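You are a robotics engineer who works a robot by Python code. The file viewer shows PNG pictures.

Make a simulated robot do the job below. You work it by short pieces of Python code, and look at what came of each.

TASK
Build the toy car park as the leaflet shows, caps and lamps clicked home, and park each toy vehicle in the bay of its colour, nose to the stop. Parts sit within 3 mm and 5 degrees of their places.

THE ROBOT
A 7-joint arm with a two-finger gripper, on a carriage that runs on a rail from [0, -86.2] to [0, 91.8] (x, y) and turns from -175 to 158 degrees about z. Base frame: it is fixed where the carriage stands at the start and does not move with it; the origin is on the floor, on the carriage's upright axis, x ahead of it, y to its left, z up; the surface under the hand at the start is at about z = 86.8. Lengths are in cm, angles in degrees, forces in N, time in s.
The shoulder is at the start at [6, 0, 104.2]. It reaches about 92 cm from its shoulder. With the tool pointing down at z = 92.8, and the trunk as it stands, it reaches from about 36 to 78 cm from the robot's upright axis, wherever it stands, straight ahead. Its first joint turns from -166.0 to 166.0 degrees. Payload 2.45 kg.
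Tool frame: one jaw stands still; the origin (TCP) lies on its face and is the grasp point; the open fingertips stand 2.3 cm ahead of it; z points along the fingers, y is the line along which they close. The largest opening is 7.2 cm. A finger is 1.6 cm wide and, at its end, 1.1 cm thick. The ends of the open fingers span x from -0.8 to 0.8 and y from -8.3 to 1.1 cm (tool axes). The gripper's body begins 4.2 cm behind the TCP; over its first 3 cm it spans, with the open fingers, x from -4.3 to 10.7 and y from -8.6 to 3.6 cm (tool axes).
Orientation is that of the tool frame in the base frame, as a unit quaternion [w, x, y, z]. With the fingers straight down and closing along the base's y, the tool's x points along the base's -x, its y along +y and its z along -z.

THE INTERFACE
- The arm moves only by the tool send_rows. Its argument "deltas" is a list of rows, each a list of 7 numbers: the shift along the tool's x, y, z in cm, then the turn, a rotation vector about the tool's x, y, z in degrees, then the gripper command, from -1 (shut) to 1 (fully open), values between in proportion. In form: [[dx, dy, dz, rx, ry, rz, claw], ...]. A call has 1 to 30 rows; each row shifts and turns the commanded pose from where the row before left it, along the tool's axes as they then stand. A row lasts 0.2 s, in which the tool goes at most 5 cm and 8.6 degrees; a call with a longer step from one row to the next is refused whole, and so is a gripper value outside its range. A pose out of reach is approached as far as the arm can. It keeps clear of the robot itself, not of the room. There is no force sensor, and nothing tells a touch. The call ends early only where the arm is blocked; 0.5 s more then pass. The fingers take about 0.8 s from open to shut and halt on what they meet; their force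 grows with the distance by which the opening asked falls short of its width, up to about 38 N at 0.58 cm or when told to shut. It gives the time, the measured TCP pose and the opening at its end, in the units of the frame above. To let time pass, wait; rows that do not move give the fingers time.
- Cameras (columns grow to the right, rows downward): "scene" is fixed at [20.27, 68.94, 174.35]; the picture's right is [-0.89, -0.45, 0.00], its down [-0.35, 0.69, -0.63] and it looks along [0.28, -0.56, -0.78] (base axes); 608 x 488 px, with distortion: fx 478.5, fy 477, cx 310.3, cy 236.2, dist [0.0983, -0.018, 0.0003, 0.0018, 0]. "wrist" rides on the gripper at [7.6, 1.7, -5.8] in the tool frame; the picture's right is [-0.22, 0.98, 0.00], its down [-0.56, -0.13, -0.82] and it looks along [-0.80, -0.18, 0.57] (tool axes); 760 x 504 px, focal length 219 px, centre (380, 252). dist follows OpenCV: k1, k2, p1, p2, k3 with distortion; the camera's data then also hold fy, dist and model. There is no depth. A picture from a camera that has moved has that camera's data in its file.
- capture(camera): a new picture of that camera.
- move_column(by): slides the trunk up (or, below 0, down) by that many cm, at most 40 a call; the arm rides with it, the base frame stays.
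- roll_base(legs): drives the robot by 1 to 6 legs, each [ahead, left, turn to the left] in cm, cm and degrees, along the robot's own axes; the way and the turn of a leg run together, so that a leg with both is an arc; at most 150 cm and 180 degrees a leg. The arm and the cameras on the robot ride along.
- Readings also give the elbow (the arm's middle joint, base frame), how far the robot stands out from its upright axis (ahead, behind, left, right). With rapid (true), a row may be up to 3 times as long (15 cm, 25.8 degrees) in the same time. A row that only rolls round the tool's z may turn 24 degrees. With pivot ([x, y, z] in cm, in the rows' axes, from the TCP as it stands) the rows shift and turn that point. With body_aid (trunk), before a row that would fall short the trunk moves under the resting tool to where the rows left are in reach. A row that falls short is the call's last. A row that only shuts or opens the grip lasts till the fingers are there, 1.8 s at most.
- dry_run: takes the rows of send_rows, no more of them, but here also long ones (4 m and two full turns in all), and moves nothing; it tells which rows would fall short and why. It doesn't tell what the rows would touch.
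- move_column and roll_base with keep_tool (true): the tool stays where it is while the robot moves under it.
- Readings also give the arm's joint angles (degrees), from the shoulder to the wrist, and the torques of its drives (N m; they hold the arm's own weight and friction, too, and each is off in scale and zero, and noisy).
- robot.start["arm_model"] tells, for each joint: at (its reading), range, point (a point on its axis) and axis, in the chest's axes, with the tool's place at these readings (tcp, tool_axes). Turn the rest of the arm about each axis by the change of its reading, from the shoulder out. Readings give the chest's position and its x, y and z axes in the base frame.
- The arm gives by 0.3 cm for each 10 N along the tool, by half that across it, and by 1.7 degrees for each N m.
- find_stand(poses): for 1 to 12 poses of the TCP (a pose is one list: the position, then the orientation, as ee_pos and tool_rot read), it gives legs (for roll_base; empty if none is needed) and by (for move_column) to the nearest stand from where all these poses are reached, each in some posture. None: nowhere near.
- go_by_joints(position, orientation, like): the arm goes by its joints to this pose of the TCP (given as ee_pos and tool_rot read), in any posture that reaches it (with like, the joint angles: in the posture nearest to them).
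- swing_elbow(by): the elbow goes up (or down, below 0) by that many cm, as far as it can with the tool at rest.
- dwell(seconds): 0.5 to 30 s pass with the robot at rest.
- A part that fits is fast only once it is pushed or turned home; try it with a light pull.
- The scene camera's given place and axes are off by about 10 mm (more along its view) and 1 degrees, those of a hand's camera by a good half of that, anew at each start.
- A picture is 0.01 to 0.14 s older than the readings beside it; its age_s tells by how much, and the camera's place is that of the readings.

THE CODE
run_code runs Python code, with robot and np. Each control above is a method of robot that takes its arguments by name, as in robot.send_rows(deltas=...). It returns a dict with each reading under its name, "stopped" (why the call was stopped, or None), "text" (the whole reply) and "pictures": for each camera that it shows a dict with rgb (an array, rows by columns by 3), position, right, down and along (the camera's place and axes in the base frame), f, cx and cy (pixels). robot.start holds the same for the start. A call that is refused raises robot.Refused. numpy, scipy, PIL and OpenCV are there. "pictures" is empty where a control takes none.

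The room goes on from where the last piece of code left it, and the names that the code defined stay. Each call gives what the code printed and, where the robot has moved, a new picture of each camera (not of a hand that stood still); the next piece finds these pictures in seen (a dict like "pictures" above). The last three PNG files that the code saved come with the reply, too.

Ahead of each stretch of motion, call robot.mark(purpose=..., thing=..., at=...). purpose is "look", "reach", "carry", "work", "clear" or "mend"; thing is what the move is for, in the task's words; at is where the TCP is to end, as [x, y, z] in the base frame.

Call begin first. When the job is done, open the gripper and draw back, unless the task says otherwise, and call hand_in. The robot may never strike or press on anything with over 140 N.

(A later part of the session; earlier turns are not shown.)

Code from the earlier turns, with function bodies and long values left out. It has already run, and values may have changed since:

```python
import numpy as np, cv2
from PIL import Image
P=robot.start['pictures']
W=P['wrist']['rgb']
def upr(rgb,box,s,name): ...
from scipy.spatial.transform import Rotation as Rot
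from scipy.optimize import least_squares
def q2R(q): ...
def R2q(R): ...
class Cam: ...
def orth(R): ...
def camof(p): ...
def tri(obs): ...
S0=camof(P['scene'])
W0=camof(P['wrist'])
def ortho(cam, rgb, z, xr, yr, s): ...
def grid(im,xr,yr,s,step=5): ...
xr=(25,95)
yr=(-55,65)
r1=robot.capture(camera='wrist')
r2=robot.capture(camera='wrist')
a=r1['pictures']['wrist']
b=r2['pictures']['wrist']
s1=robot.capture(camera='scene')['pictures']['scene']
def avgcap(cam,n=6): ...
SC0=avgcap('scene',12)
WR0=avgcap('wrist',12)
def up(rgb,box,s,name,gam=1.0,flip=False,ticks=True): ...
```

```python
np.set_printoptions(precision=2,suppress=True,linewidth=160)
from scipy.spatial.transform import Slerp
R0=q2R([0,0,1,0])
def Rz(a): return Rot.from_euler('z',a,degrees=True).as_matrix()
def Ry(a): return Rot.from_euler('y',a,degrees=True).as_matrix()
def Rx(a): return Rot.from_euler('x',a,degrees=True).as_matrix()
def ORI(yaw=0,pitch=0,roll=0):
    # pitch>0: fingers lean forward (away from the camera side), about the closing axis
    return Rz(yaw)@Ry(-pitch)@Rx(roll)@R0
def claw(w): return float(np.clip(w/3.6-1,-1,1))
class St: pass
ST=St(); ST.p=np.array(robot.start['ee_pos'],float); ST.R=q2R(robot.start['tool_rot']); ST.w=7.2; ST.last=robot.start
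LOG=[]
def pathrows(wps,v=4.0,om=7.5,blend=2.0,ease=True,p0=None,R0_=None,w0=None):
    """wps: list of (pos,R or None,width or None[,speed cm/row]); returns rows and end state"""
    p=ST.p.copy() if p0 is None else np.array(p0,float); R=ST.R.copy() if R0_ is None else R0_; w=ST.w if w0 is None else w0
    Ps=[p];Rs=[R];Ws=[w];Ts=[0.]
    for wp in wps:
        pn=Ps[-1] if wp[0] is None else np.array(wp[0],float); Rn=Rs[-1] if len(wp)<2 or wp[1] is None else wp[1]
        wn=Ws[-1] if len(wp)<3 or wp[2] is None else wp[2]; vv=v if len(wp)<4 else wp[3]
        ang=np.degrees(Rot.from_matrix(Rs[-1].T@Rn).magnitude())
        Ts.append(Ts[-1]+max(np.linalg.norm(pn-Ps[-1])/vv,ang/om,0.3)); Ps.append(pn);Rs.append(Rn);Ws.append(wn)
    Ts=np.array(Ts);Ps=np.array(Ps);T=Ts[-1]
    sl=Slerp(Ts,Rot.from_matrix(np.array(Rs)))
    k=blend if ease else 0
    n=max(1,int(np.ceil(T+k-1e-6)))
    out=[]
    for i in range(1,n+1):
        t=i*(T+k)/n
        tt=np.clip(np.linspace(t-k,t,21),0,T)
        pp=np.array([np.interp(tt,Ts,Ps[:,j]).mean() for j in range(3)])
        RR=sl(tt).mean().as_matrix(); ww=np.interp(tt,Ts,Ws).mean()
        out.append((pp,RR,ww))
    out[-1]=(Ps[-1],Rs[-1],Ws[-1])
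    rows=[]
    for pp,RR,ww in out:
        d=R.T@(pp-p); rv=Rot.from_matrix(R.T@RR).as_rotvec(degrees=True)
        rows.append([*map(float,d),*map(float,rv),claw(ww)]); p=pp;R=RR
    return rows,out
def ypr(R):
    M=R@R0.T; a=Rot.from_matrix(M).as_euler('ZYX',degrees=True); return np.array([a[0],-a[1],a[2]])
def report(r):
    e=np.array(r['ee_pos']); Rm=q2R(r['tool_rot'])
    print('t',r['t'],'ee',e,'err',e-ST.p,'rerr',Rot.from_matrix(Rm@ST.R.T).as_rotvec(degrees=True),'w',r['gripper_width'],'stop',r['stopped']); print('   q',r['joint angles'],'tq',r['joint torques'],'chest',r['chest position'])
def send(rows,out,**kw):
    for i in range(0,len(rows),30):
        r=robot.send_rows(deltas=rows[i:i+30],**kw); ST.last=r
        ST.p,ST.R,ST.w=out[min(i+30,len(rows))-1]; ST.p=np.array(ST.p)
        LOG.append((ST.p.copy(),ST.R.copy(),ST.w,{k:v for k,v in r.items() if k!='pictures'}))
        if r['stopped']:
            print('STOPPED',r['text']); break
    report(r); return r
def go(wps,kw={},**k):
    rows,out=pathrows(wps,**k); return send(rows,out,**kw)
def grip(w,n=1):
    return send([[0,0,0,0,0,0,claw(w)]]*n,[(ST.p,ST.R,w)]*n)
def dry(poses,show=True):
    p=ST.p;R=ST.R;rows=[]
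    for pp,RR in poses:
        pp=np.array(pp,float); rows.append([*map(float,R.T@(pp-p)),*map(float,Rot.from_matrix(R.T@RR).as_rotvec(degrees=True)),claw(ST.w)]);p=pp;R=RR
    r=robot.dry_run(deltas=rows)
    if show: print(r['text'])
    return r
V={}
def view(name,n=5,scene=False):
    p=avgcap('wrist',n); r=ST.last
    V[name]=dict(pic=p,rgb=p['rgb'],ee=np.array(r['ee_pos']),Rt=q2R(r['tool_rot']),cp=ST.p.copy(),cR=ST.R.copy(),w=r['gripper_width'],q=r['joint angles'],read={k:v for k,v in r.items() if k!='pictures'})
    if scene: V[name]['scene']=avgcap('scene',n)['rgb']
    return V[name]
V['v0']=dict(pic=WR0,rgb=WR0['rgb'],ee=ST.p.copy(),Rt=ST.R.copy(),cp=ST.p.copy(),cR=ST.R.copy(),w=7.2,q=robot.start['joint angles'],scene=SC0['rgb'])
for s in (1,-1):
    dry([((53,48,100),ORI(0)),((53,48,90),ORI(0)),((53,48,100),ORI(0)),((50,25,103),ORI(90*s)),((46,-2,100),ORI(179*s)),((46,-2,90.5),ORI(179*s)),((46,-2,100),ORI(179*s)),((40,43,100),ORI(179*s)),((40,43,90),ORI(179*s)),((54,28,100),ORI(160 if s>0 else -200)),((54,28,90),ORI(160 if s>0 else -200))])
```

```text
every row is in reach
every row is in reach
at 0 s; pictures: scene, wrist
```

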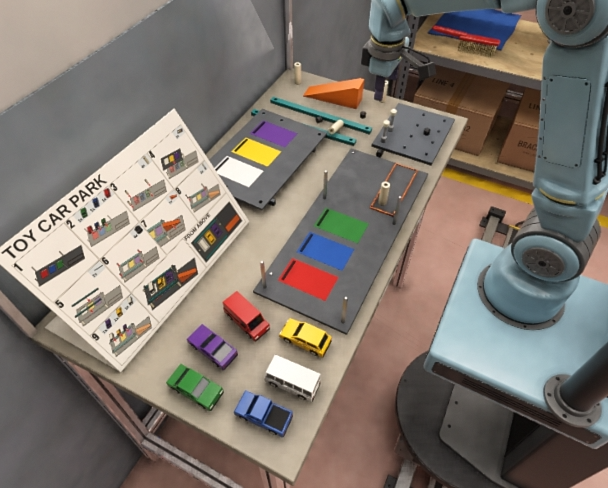

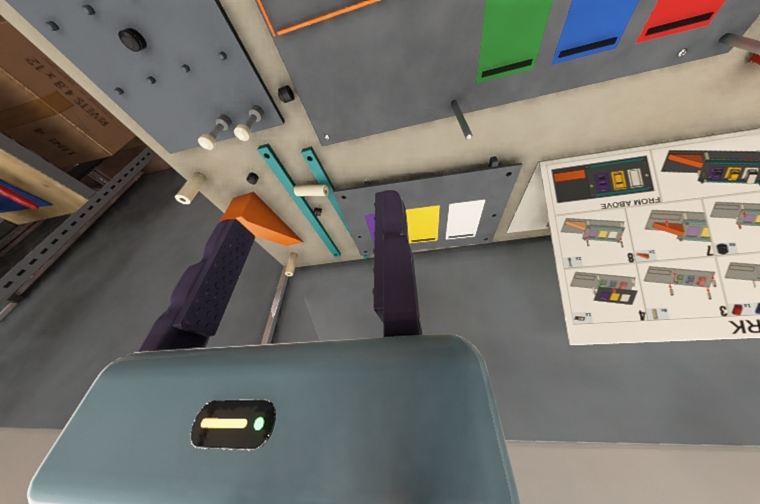

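```python
AM=robot.start['arm_model']; q_at=np.array(AM['at']); AX=np.array(AM['axis']); AX/=np.linalg.norm(AX,axis=1)[:,None]; PT=np.array(AM['point']); RNG=np.array(AM['range'])
TA=orth(np.array(AM['tool_axes']).T)
def fk(q,chest=(0,0,104.2),head=0):
    R=Rz(head);t=np.array(chest,float);pts=[];axs=[]
    for i in range(7):
        pts.append(R@PT[i]+t);axs.append(R@AX[i])
        Ri=Rot.from_rotvec(AX[i]*np.radians(q[i]-q_at[i])).as_matrix()
        t=t+R@(PT[i]-Ri@PT[i]);R=R@Ri
    return R@np.array(AM['tcp'])+t,R@TA,np.array(pts),np.array(axs)
def iksim(poses,q=None,chest=None,head=0,show=True):
    q=np.array(ST.last['joint angles'] if q is None else q,float); chest=ST.last['chest position'] if chest is None else chest
    p,R,_,_=fk(q,chest,head);res=[]
    for pp,RR in poses:
        pp=np.array(pp,float);sl=Slerp([0,1],Rot.from_matrix([R,RR]))
        for s in np.linspace(0,1,25)[1:]:
            pt=p+(pp-p)*s;Rt=sl(s).as_matrix()
            for it in range(3):
                a,b,pts,axs=fk(q,chest,head)
                J=np.r_[np.cross(axs,a-pts).T/30,axs.T]
                e=np.r_[(pt-a)/30,Rot.from_matrix(Rt@b.T).as_rotvec()]
                q=q+np.degrees(J.T@np.linalg.solve(J@J.T+1e-4*np.eye(6),e))
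        p,R=pp,RR;a,b,pts,axs=fk(q,chest,head);res.append(q.copy())
        if show: print(pp,ypr(RR).round(0),'q',q.round(0),'elb',pts[3].round(0),'err %.1f'%np.linalg.norm(a-pp),'LIM' if ((q<RNG[:,0])|(q>RNG[:,1])).any() else '')
    return res
for s in (1,-1):
    iksim([((53,48,100),ORI(0)),((53,48,90),ORI(0)),((50,25,103),ORI(90*s)),((46,-2,100),ORI(179*s)),((46,-2,90.5),ORI(179*s)),((40,43,100),ORI(179*s)),((40,43,90),ORI(179*s)),((46,6,90.5),ORI(179*s)),((54,28,90),ORI(160 if s>0 else -200))]);print()
```

```text
[ 53.  48. 100.] [ 0. -0.  0.] q [-45.  54.   1.  54. -25.  85.  21.] elb [ 31.  25. 125.] err 0.0 
[53. 48. 90.] [ 0. -0.  0.] q [-45.  60.   2.  60. -21.  70.  27.] elb [ 32.  26. 121.] err 0.0 
[ 50.  25. 103.] [90. -0.  0.] q [-11.  30.  26. 100. -33.  63. -63.] elb [ 29.   6. 138.] err 0.0 
[ 46.  -2. 100.] [179.  -0.   0.] q [  39.   25.   46.  123.  -40.   49. -168.] elb [ 23. -10. 140.] err 0.0 
[46.  -2.  90.5] [179.  -0.   0.] q [  30.   35.   34.  127.  -50.   34. -151.] elb [ 30. -11. 136.] err 0.0 
[ 40.  43. 100.] [179.  -0.   0.] q [ -27.   41.   39.   92.  -48.   67. -122.] elb [ 31.  15. 133.] err 0.0 
[40. 43. 90.] [179.  -0.   0.] q [ -29.   50.   35.   96.  -51.   54. -112.] elb [ 34.  18. 128.] err 0.0 
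[46.   6.  90.5] [179.  -0.   0.] q [  19.   36.   35.  126.  -52.   35. -139.] elb [ 32.  -7. 135.] err 0.0 
[54. 28. 90.] [160.  -0.   0.] q [ -10.   49.   32.   94.  -48.   54. -118.] elb [ 38.   8. 128.] err 0.0 

[ 53.  48. 100.] [ 0. -0.  0.] q [-45.  54.   1.  54. -25.  85.  21.] elb [ 31.  25. 125.] err 0.0 
[53. 48. 90.] [ 0. -0.  0.] q [-45.  60.   2.  60. -21.  70.  27.] elb [ 32.  26. 121.] err 0.0 
[ 50.  25. 103.] [-90.  -0.   0.] q [-46.  30. -23. 100.  -2.  62.  90.] elb [ 23.  16. 138.] err 0.0 
[ 46.  -2. 100.] [-179.   -0.    0.] q [-36.  27. -50. 123.  17.  51. 133.] elb [ 24.  10. 139.] err 0.0 
[46.  -2.  90.5] [-179.   -0.    0.] q [-26.  37. -38. 127.  36.  36. 124.] elb [ 31.  10. 135.] err 0.0 
[ 40.  43. 100.] [-179.   -0.    0.] q [-81.  44. -48.  92.  17.  71. 182.] elb [ 13.  29. 132.] err 0.0 LIM
[40. 43. 90.] [-179.   -0.    0.] q [-79.  52. -43.  96.  29.  59. 180.] elb [ 15.  33. 127.] err 0.0 LIM
[46.   6.  90.5] [-179.   -0.    0.] q [-38.  37. -39. 126.  36.  37. 134.] elb [ 29.  15. 135.] err 0.0 
[54. 28. 90.] [160.  -0.   0.] q [-59.  55. -47.  94.  31.  62. 177.] elb [ 26.  28. 126.] err 0.0 LIM
at 0 s; pictures: none, as the robot has not moved
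```

```python
robot.mark(purpose='reach',thing='green toy car',at=[53.5,49.5,90])
go([((44,10,106),ORI(0),6.4)]); view('v1',scene=True)
go([((46,38,101),ORI(0),5.8)]); view('v2',scene=True)
Image.fromarray(V['v1']['rgb']).save('a.png')
for k in ('v1','v2'):
    v=V[k];print(v['Rt'].T@(v['pic']['position']-v['ee']), v['cR'].T@(v['pic']['position']-v['cp']))
```

```text
t 2.3 ee [ 43.95  10.06 106.03] err [-0.05  0.06  0.03] rerr [-0.23  0.   -0.11] w 6.44 stop None
   q [-15.5, 12.5, -0.7, 119.3, -15.0, 56.2, 0.0] tq [0.04, -13.43, -0.33, -7.01, 0.01, -0.12, -0.05] chest [0.05, 0.03, 104.28]
t 4.8 ee [ 45.84  38.02 101.23] err [-0.16  0.02  0.23] rerr [ 0.   -0.23 -0.23] w 5.85 stop None
   q [-41.2, 35.4, 3.9, 90.5, -20.1, 63.5, 29.1] tq [0.16, -21.96, 0.22, -7.68, 0.03, -0.08, -0.07] chest [0.04, 0.03, 104.28]
[ 7.66  1.58 -5.73] [ 7.71  1.68 -5.75]
[ 7.59  1.64 -5.66] [ 7.77  1.69 -5.86]
at 5 s; pictures: scene, wrist, a.png
```

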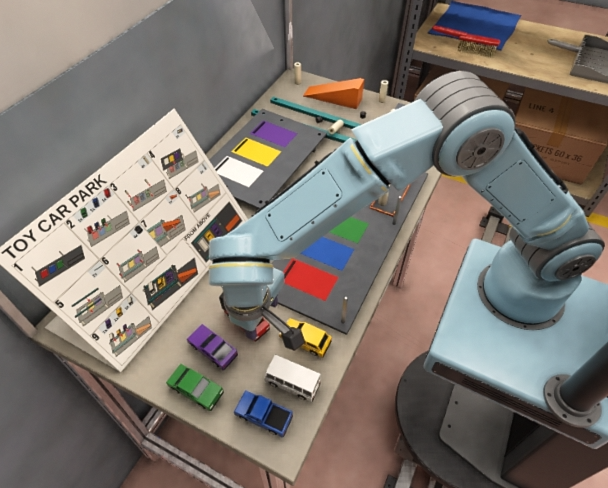

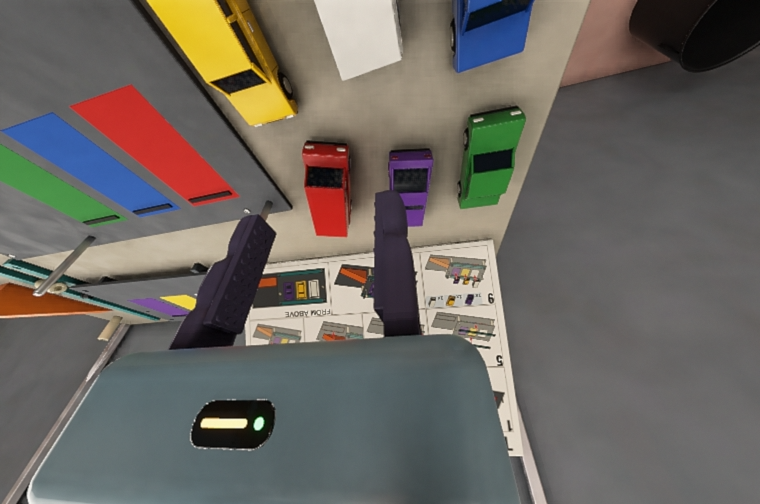

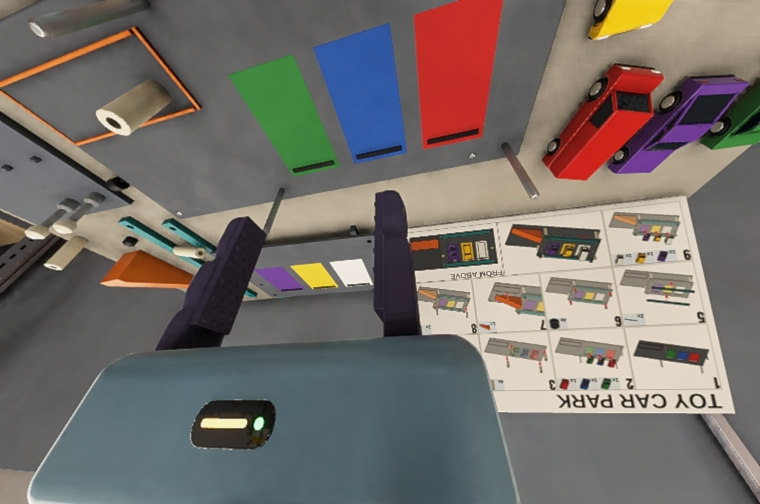

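```python
from scipy.ndimage import map_coordinates, gaussian_filter1d
V['S']=dict(rgb=V['v1']['scene']); V['S0']=dict(rgb=SC0['rgb'])
def lin(rgb): return (rgb.astype(np.float32)/255.)
def inside(name,uv,m=4):
    h,w=V[name]['rgb'].shape[:2]
    ok=(uv[:,0]>m)&(uv[:,0]<w-1-m)&(uv[:,1]>m)&(uv[:,1]<h-1-m)
    return ok
def edgepts(name,cam,curve,rng=3.,minc=0.04,want=None,img=None):
    """curve: Nx3 points; returns subpixel edge points, normals, index"""
    im=lin(V[name]['rgb'] if img is None else img)
    uv=cam.proj(curve); front=((curve-cam.pos)@cam.R[:,2])>1
    tg=np.gradient(uv,axis=0); tg/=np.linalg.norm(tg,axis=1)[:,None]+1e-9; nr=np.c_[-tg[:,1],tg[:,0]]
    ok=inside(name,uv,rng+3)&front
    s=np.arange(-rng-2,rng+2.01,.25); out=[];idx=[];nn=[]
    for i in np.where(ok)[0]:
        pts=uv[i]+s[:,None]*nr[i]
        pr=np.mean([np.stack([map_coordinates(im[...,c],[pts[:,1]+o*tg[i,1],pts[:,0]+o*tg[i,0]],order=1) for c in range(3)],1) for o in(-1,0,1)],0)
        g=gaussian_filter1d(pr,2.5,axis=0,order=1)*4
        m=np.linalg.norm(g,axis=1) if want is None else g@want
        m[:8]=0;m[-8:]=0;j=int(np.argmax(m))
        if m[j]<minc or j<=8 or j>=len(s)-9: continue
        dj=.5*(m[j-1]-m[j+1])/(m[j-1]-2*m[j]+m[j+1]-1e-12)
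        out.append(uv[i]+(s[j]+dj*.25)*nr[i]);idx.append(i);nn.append(nr[i])
    return np.array(out).reshape(-1,2),np.array(nn).reshape(-1,2),np.array(idx,int)
NOMT=np.array([7.65,1.66,-5.8]); NOMR=orth(R0.T@W0.R)
nomR=np.array([[-0.22,0.98,0],[-.56,-.13,-.82],[-.8,-.18,.57]]).T
for k in('v0','v1','v2'):
    c=camof(V[k]['pic']); print(k,(V[k]['cR'].T@c.R).T.round(4).tolist())
man={'v1':{('g',0,0):(230,74),('g',0,1):(294,55),('g',1,0):(293,175),('g',1,1):(339,168),('b',0,0):(314,47),('b',0,1):(389,24),('b',1,0):(352,164),('b',1,1):(406,154),('r',0,0):(415,13),('r',1,0):(423,148),('r',1,1):(482,139)},
'v2':{('r',0,0):(71,104),('r',0,1):(133,85),('r',1,0):(190,206),('r',1,1):(240,197),('b',0,0):(3,130),('b',0,1):(54,112),('b',1,0):(134,217),('b',1,1):(179,209),('g',1,0):(83,226),('g',1,1):(122,219)},
'v0':{('g',1,0):(478,83),('g',1,1):(537,70),('b',1,0):(554,65),('b',1,1):(618,50),('r',1,0):(638,43),('r',1,1):(708,27)}}
for key in man['v1']:
    o=[(camof(V[k]['pic']),np.array(man[k][key],float)) for k in man if key in man[k]]
    if len(o)>1: print(key,*tri(o))
up(V['v1']['rgb'][::-1,::-1],(10,85,400,320),4,'a.png',ticks=False)
```

```text
v0 [[-0.2182, 0.9759, -0.0006], [-0.5598, -0.1256, -0.8191], [-0.7994, -0.1784, 0.5737]]
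v1 [[-0.22, 0.9755, 0.0032], [-0.5586, -0.1233, -0.8202], [-0.7997, -0.1823, 0.5721]]
v2 [[-0.2218, 0.9751, 0.0013], [-0.5569, -0.1255, -0.821], [-0.8004, -0.1828, 0.5709]]
('g', 1, 0) [50.97 -3.46 87.46] [array([-1.3,  1. ]), array([2.6, 0.3]), array([ 0.9, -2.3])]
('g', 1, 1) [51.11  3.05 87.61] [array([ 0.2, -0.1]), array([1.2, 1.4]), array([-0.1, -2. ])]
('b', 0, 0) [40.25  5.   86.98] [array([0.3, 1.2]), array([-1.2, -0.9])]
('b', 0, 1) [40.27 11.44 86.98] [array([0.1, 0.6]), array([-0.5, -0.5])]
('b', 1, 0) [51.09  4.84 87.53] [array([0.8, 0.6]), array([0.1, 0.7]), array([-0.5, -1.6])]
('b', 1, 1) [51.31 11.47 87.35] [array([0.8, 0.4]), array([-0.1,  0.5]), array([-0.6, -1. ])]
('r', 0, 0) [40.15 13.51 86.89] [array([0. , 0.9]), array([-0.7, -0.7])]
('r', 1, 0) [51.11 13.38 87.34] [array([-0.1,  1.4]), array([ 0.2, -0.3]), array([ 0.6, -1.4])]
('r', 1, 1) [51.44 19.98 87.13] [array([ 0.1, -0.1]), array([0.1, 0.2]), array([-0.1, -0.1])]
at 5 s; pictures: a.png
```

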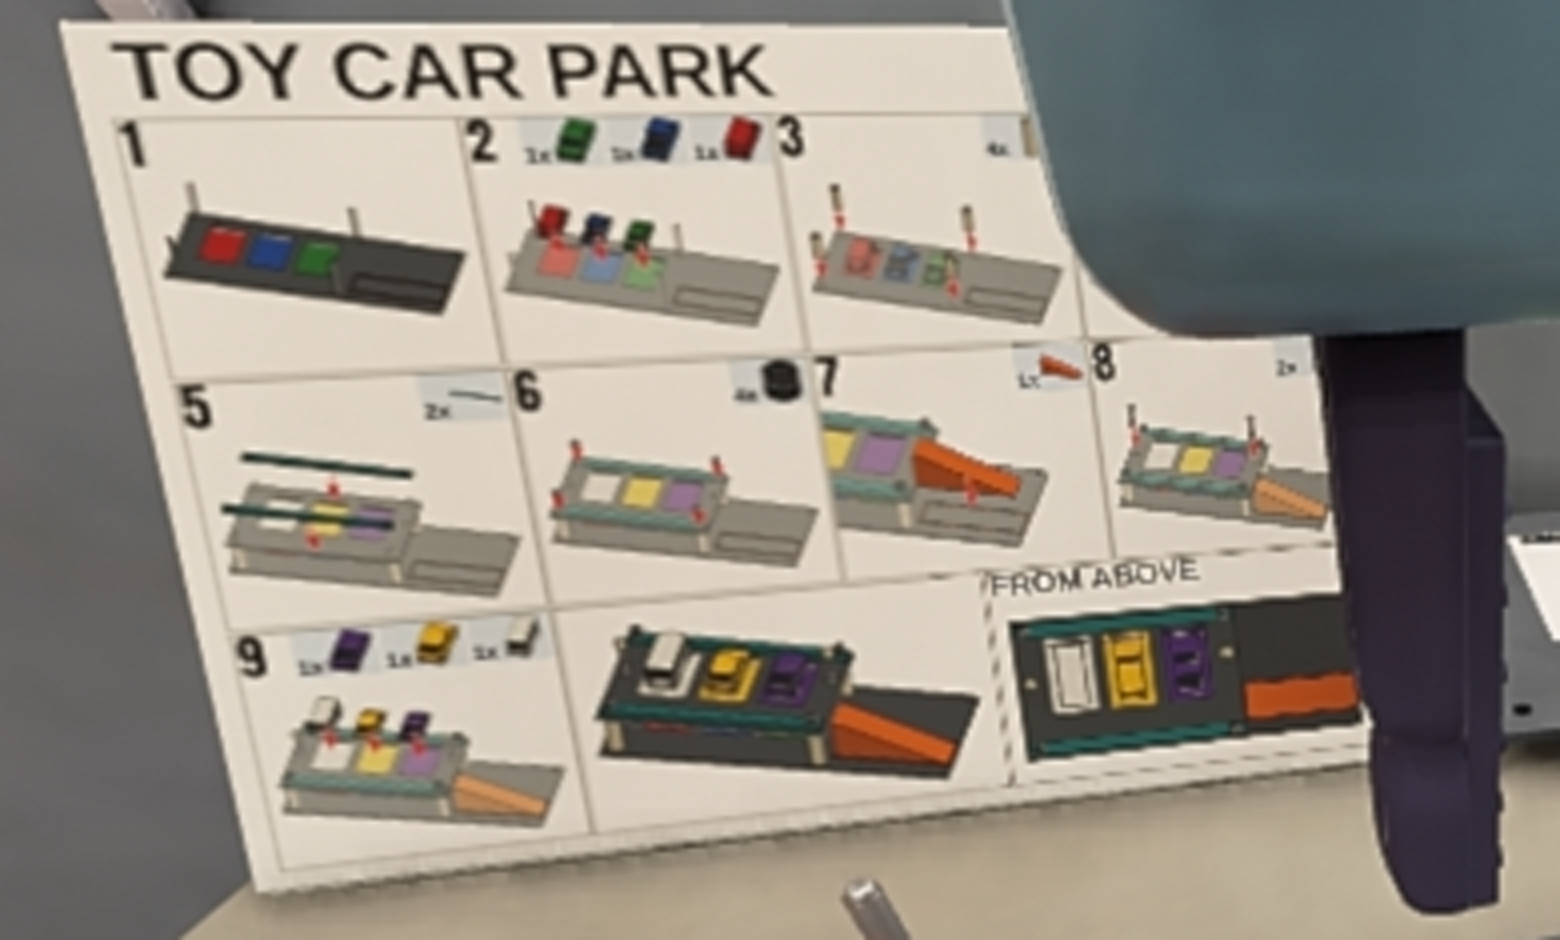

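```python
PAR=dict(px=45.7,py=8.2,pz=87.2,pyaw=0.,hl=5.6,hw=3.3,pitch=8.4,pxf=8.8,pxn=-12.6,pyl=16.3,pyr=-34.3,tz=86.8,txn=30.,tyl=52.5,tyr=-52.5,tyaw=0.,txf=87.5)
PRI={}
for i in range(6):
    PAR['we%d'%i]=0.;PRI['we%d'%i]=(0,.6 if i<3 else .7)
    PAR['se%d'%i]=0.;PRI['se%d'%i]=(0,1.5)
PAR['wf']=0.;PRI['wf']=(0,.2)
def addview(k,sp=.05,sr=.1):
    for i in range(6): PAR['%s_%d'%(k,i)]=0.;PRI['%s_%d'%(k,i)]=(0,sp if i<3 else sr)
def rv(a): return cv2.Rodrigues(np.radians(np.array(a,float)))[0]
def getcam(k,p=None):
    p=PAR if p is None else p
    if k.startswith('S'):
        return Cam(S0.pos+[p['se0'],p['se1'],p['se2']],rv([p['se3'],p['se4'],p['se5']])@S0.R,S0.f,S0.fy,S0.cx,S0.cy,S0.dist)
    if 'c0' not in V[k]: V[k]['c0']=camof(V[k]['pic'])
    c=V[k]['c0']; d=[p.get('%s_%d'%(k,i),0.) for i in range(6)]
    R=rv(d[3:])@c.R; Rt=R@NOMR.T
    return Cam(c.pos+d[:3]+Rt@[p['we0'],p['we1'],p['we2']],Rt@rv([p['we3'],p['we4'],p['we5']])@NOMR,c.f+p['wf'],c.f+p['wf'],c.cx-.5,c.cy-.5)
def toolpose(k,p=None):
    p=PAR if p is None else p
    c=camof(V[k]['pic']); d=[p.get('%s_%d'%(k,i),0.) for i in range(6)]
    Rt=rv(d[3:])@c.R@NOMR.T; return c.pos+d[:3]-Rt@NOMT,Rt
def seg(a,b,n=20,m=.08):
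    t=np.linspace(m,1-m,n)[:,None]; return np.array(a,float)*(1-t)+np.array(b,float)*t
def plate(p,X): return np.asarray(X,float)@Rz(p['pyaw']).T+[p['px'],p['py'],p['pz']]
def table(p,X): return np.asarray(X,float)@Rz(p['tyaw']).T+[0,0,p['tz']]
CUR={}
for nm,j in(('g',-1),('b',0),('r',1)):
    for e,(a,b) in dict(n=((-1,-1),(-1,1)),f=((1,-1),(1,1)),l=((-1,1),(1,1)),r=((-1,-1),(1,-1))).items():
        CUR[nm+e]=(lambda p,j=j,a=a,b=b: plate(p,seg([a[0]*p['hl'],j*p['pitch']+a[1]*p['hw'],0],[b[0]*p['hl'],j*p['pitch']+b[1]*p['hw'],0],14)))
CUR['pf']=lambda p: plate(p,seg([p['pxf'],p['pyr'],0],[p['pxf'],p['pyl'],0],40,.02))
CUR['pn']=lambda p: plate(p,seg([p['pxn'],p['pyr'],0],[p['pxn'],p['pyl'],0],40,.02))
CUR['pl']=lambda p: plate(p,seg([p['pxn'],p['pyl'],0],[p['pxf'],p['pyl'],0],25,.03))
CUR['pr']=lambda p: plate(p,seg([p['pxn'],p['pyr'],0],[p['pxf'],p['pyr'],0],25,.03))
CUR['tn']=lambda p: table(p,seg([p['txn'],p['tyr'],0],[p['txn'],p['tyl'],0],40,.02))
CUR['tl']=lambda p: table(p,seg([p['txn'],p['tyl'],0],[p['txf'],p['tyl'],0],30,.03))
CUR['tr']=lambda p: table(p,seg([p['txn'],p['tyr'],0],[p['txf'],p['tyr'],0],30,.03))
OBS={}; POBS={}; PFN={}
def gmask(k):
    if 'mask' in V[k]: return V[k]['mask']
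    im=V[k]['rgb'];m=np.zeros(im.shape[:2],np.uint8)
    if not k.startswith('S'):
        cv2.fillPoly(m,[np.array([(20,504),(100,358),(375,333),(370,190),(405,186),(424,330),(485,338),(522,504)])],1)
        f=im.astype(int); pur=(f.max(2)<110)&(f[...,2]>f[...,1]+4)&(f[...,0]>f[...,1]+1)
        pur[:175]=0;pur[:,400:]=0;pur[:,:120]=0
        m|=cv2.morphologyEx(pur.astype(np.uint8),cv2.MORPH_OPEN,np.ones((3,3),np.uint8))
        m=cv2.dilate(m,np.ones((9,9),np.uint8))
    V[k]['mask']=m;return m
def measure(k,names,rng=2.5,minc=.03):
    cam=getcam(k);m=gmask(k)
    for n in names:
        pts,nr,idx=edgepts(k,cam,CUR[n](PAR),rng,minc)
        if len(idx):
            ok=m[pts[:,1].astype(int),pts[:,0].astype(int)]==0; pts,nr,idx=pts[ok],nr[ok],idx[ok]
        if len(idx)>=3: OBS[k,n]=(pts,nr,idx)
        else: OBS.pop((k,n),None)
def solve(free,views=None,names=None,sig=.5,verbose=True,edges=True,points=True):
    free=list(free)
    ob=[(k,n,o) for (k,n),o in OBS.items() if edges and (views is None or k in views) and (names is None or n in names)]
    po=[(k,n,o) for (k,n),o in POBS.items() if points and (views is None or k in views) and (names is None or n in names)]
    def res(x,split=False):
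        p=dict(PAR);p.update(zip(free,x));cams={};cur={};r=[]
        for k,n,(pts,nr,idx) in ob:
            if k not in cams:cams[k]=getcam(k,p)
            if n not in cur:cur[n]=CUR[n](p)
            e=((cams[k].proj(cur[n][idx])-pts)*nr).sum(1)
            r.append(e if split else np.sign(e)*np.sqrt(np.log1p((e/sig)**2))*min(1,np.sqrt(8/len(e)))*sig/.3)
        for k,n,(uv,s) in po:
            if k not in cams:cams[k]=getcam(k,p)
            e=cams[k].proj(PFN[n](p))-uv; r.append(e if split else e/s)
        if split: return r
        r.append(np.array([(p[n]-PRI[n][0])/PRI[n][1] if n in PRI else (p[n]-PAR[n])/50 for n in free]))
        return np.concatenate(r)
    s=least_squares(res,[PAR[n] for n in free],diff_step=None,max_nfev=25)
    PAR.update(zip(free,map(float,s.x)))
    sd=np.sqrt(np.diag(np.linalg.pinv(s.jac.T@s.jac)))
    if verbose:
        print(' '.join('%s=%.2f(%.2f)'%(n,PAR[n],e) for n,e in zip(free,sd)))
        rr=res(s.x,True);d={}
        for (k,n,_),e in zip(ob+po,rr): d.setdefault(k,[]).append('%s:%.1f'%(n,np.median(e)) if (k,n) in OBS and not (k,n) in POBS else '%s:(%.1f,%.1f)'%(n,*e))
        if verbose>1:
            for k in d: print(' ',k,' '.join(d[k]))
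def vp(*ks): return ['%s_%d'%(k,i) for k in ks for i in range(6)]
WE=['we%d'%i for i in range(6)];SE=['se%d'%i for i in range(6)]
for k in('v0','v1','v2'): addview(k)
for nm,j in(('g',-1),('b',0),('r',1)):
    for a in(0,1):
        for b in(0,1): PFN[nm,a,b]=(lambda p,j=j,a=a,b=b: plate(p,[(2*a-1)*p['hl'],j*p['pitch']+(2*b-1)*p['hw'],0]))
for k in man:
    for key,uv in man[k].items(): POBS[k,key]=(np.array(uv,float),1.)
for key,(c,r) in {('r',0,1):(587,696),('r',0,0):(677,696),('r',1,1):(587,545),('r',1,0):(677,545),('g',0,1):(814,696),('g',0,0):(904,696),('g',1,1):(814,546),('g',1,0):(904,546)}.items():
    POBS['S0',key]=(S0.proj([95-r/13,65-c/13,86.8]),1.)
PL=['px','py','pz','pyaw','hl','hw','pitch']
solve(PL+WE+SE)
def draw(k,names,fn,box=None,s=2,pts=None,gam=1.):
    im=V[k]['rgb'];box=box or (0,0,im.shape[1],im.shape[0]);o=up(im,box,s,None,gam=gam);cam=getcam(k)
    x0,y0=max(int(box[0]),0),max(int(box[1]),0)
    for X in [CUR[n](PAR) for n in names]+([] if pts is None else [np.asarray(pts,float).reshape(-1,3)]):
        X=X[((X-cam.pos)@cam.R[:,2])>.5]
        for u in cam.proj(X):
            if abs(u).max()<2000: cv2.circle(o,(int(round((u[0]-x0+.5)*s-.5)),int(round((u[1]-y0+.5)*s-.5))),1,(255,0,255),-1)
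    if fn: Image.fromarray(o).save(fn)
    return o
draw('S0',CUR,'a.png');draw('v1',CUR,'b.png');draw('v2',CUR,'c.png')
```

```text
px=44.67(0.60) py=8.45(0.57) pz=87.30(0.58) pyaw=-0.78(0.12) hl=5.45(0.02) hw=3.25(0.02) pitch=8.45(0.03) we0=0.03(0.58) we1=0.16(0.57) we2=-0.37(0.58) we3=-0.07(0.08) we4=2.25(0.30) we5=0.38(0.08) se0=0.19(1.17) se1=-1.16(0.96) se2=-2.10(1.17) se3=0.12(0.63) se4=0.69(0.73) se5=-0.78(0.43)
at 5 s; pictures: a.png, b.png, c.png
```

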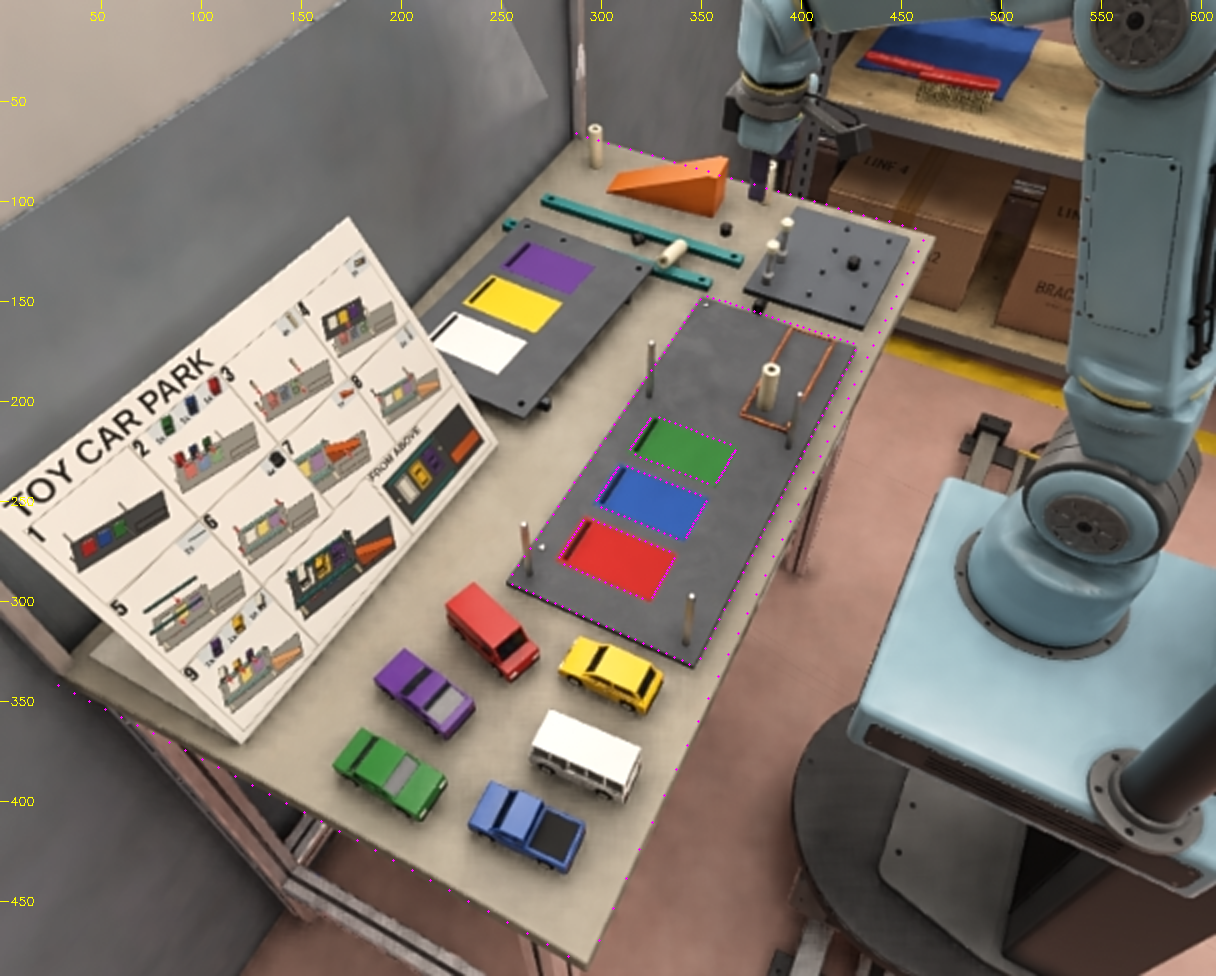

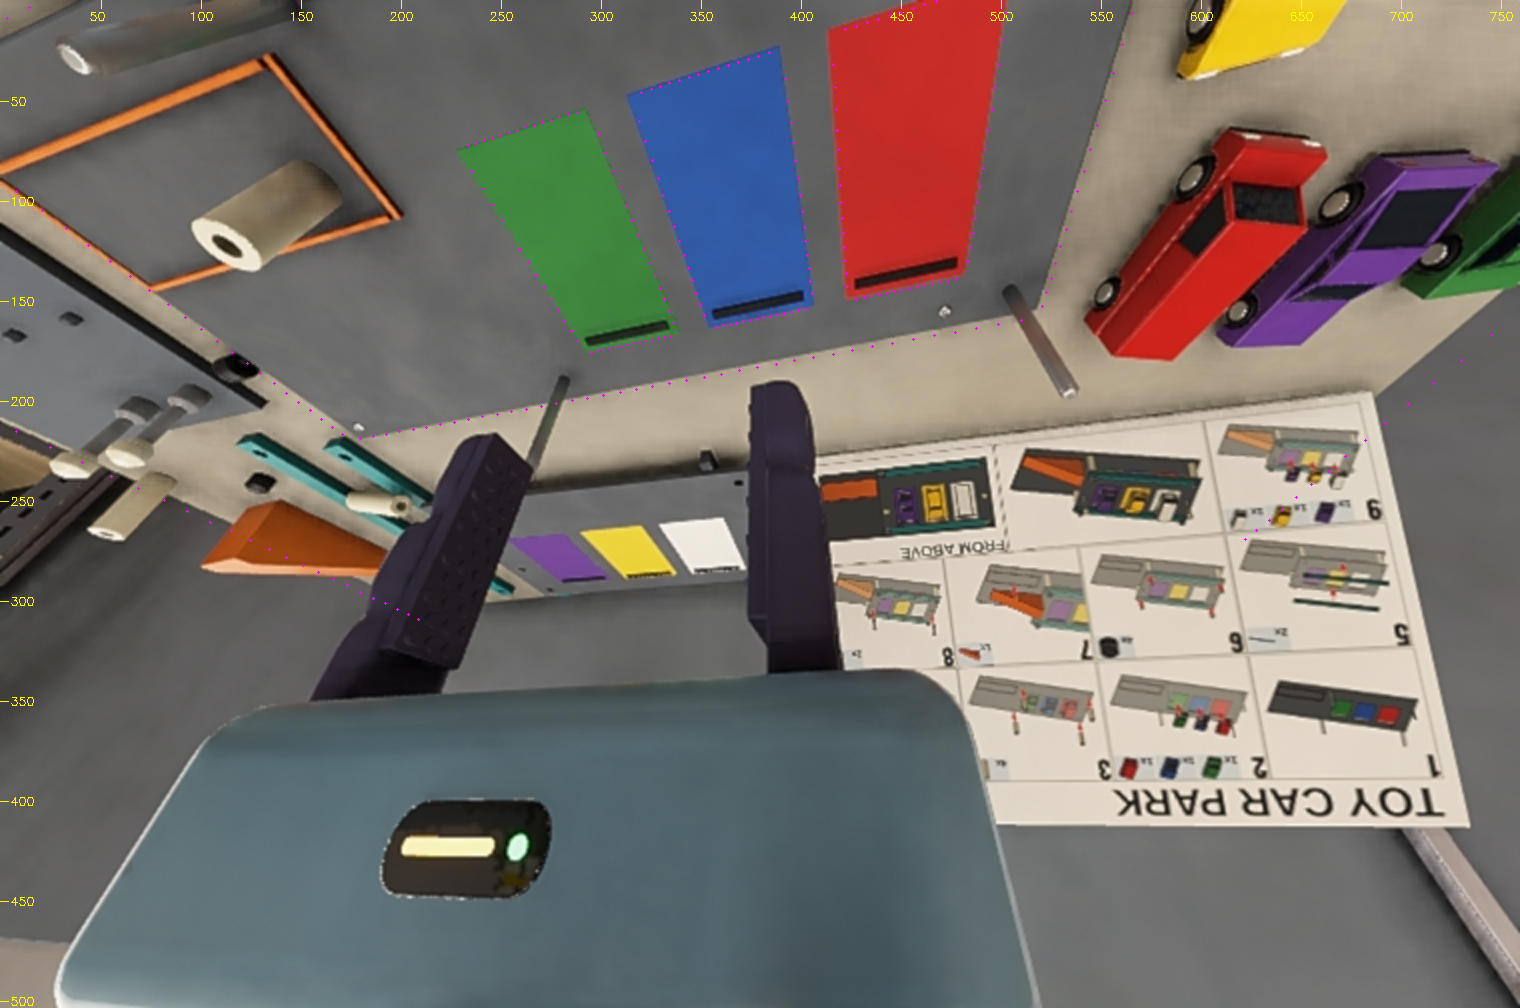

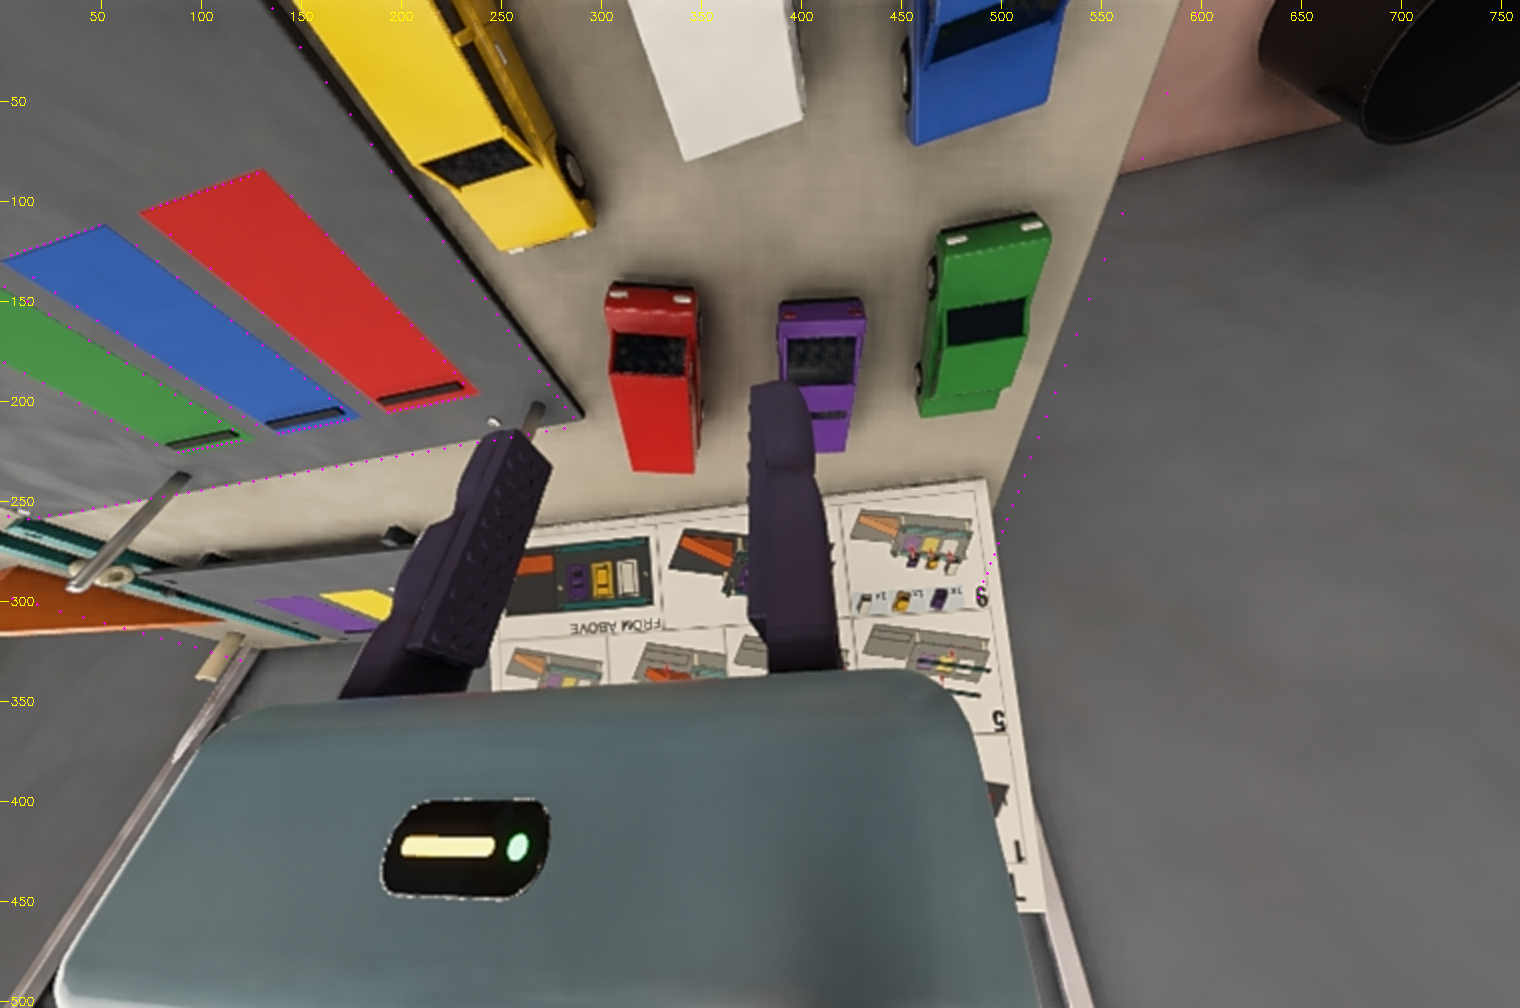

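```python
POBS.clear()
PAR['pth']=.4;PRI['pth']=(.4,.1)
CUR['pfb']=lambda p: CUR['pf'](p)-[0,0,p['pth']]
CUR['pnb']=lambda p: CUR['pn'](p)-[0,0,p['pth']]
CUR['plb']=lambda p: CUR['pl'](p)-[0,0,p['pth']]
CUR['prb']=lambda p: CUR['pr'](p)-[0,0,p['pth']]
BAY=[a+b for a in'gbr' for b in'nflr']
PAR['tyl']=51.8;PAR['tyaw']=-.5
vis={'v0':BAY+['pf','pr','tr'],'v1':BAY+['pf','pl'],'v2':BAY+['pf','plb','tl'],'S0':BAY+['pf','pnb','plb','pr','tn','tr']}
PE=['pxf','pxn','pyl','pyr','pth'];TB=['tz','txn','tyl','tyr','tyaw']
for rng in(4,2.5,2):
    for k in vis: measure(k,vis[k],rng)
    solve(PL+PE+TB+WE+SE+vp('v0','v1','v2'),verbose=2*(rng==2))
```

```text
px=45.81(0.56) py=8.40(0.56) pz=87.28(0.56) pyaw=0.40(0.10) hl=5.38(0.01) hw=3.31(0.01) pitch=8.49(0.01) pxf=9.13(0.02) pxn=-12.44(0.04) pyl=16.45(0.03) pyr=-34.40(0.06) pth=0.71(0.03) tz=87.09(0.85) txn=30.83(0.56) tyl=51.45(0.68) tyr=-53.00(0.97) tyaw=0.48(0.10) we0=-0.06(0.56) we1=0.11(0.56) we2=-0.25(0.56) we3=-0.15(0.07) we4=-0.03(0.09) we5=-0.27(0.11) se0=-0.14(0.58) se1=-1.00(0.58) se2=-1.96(0.62) se3=-0.17(0.13) se4=0.54(0.11) se5=0.48(0.10) v0_0=-0.05(0.05) v0_1=0.01(0.05) v0_2=-0.07(0.04) v0_3=-0.01(0.08) v0_4=0.13(0.08) v0_5=-0.00(0.07) v1_0=0.09(0.04) v1_1=-0.05(0.04) v1_2=0.06(0.04) v1_3=0.02(0.07) v1_4=-0.15(0.08) v1_5=0.05(0.06) v2_0=-0.04(0.05) v2_1=0.05(0.05) v2_2=0.02(0.04) v2_3=-0.01(0.07) v2_4=0.02(0.08) v2_5=-0.04(0.06)
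  v0 gl:0.1 gr:-0.0 bf:-0.0 bl:-0.1 br:-0.0 rf:0.0 rr:0.1 pr:-0.1 tr:0.0 gf:-0.0
  v1 gn:0.1 gf:-0.1 gl:-0.0 gr:0.0 bn:0.0 bl:-0.1 br:0.0 rn:-0.1 rf:0.1 rl:0.0 rr:0.2 pf:-0.0 pl:-0.1 bf:-0.1
  v2 gf:-0.2 gl:0.2 gr:0.1 bn:0.1 bf:-0.1 bl:-0.0 br:-0.2 rn:-0.1 rf:0.1 rl:0.0 rr:-0.1 pf:0.2 plb:-0.1 tl:0.0
  S0 gn:0.0 gf:0.1 gl:-0.0 gr:-0.1 bn:-0.1 bl:-0.1 br:-0.1 rn:-0.1 rl:-0.0 rr:-0.1 pf:-0.3 pnb:0.0 plb:0.2 pr:0.1 tn:-0.0 tr:0.0 bf:0.1 rf:0.2
at 5 s; pictures: none, as the robot has not moved
```

```python
draw('v2',vis['v2'],'a.png',box=(0,0,620,300),s=2.5);draw('v1',vis['v1'],'b.png',box=(150,0,620,260),s=3)
xr=(30,68);yr=(22,56)
ims=[grid(ortho(getcam(k),V[k]['rgb'],PAR['pz']+1.2,xr,yr,22),xr,yr,22,2) for k in('S0','v2')]
Image.fromarray(np.hstack(ims)).save('c.png')
```

```text
at 5 s; pictures: a.png, b.png, c.png
```

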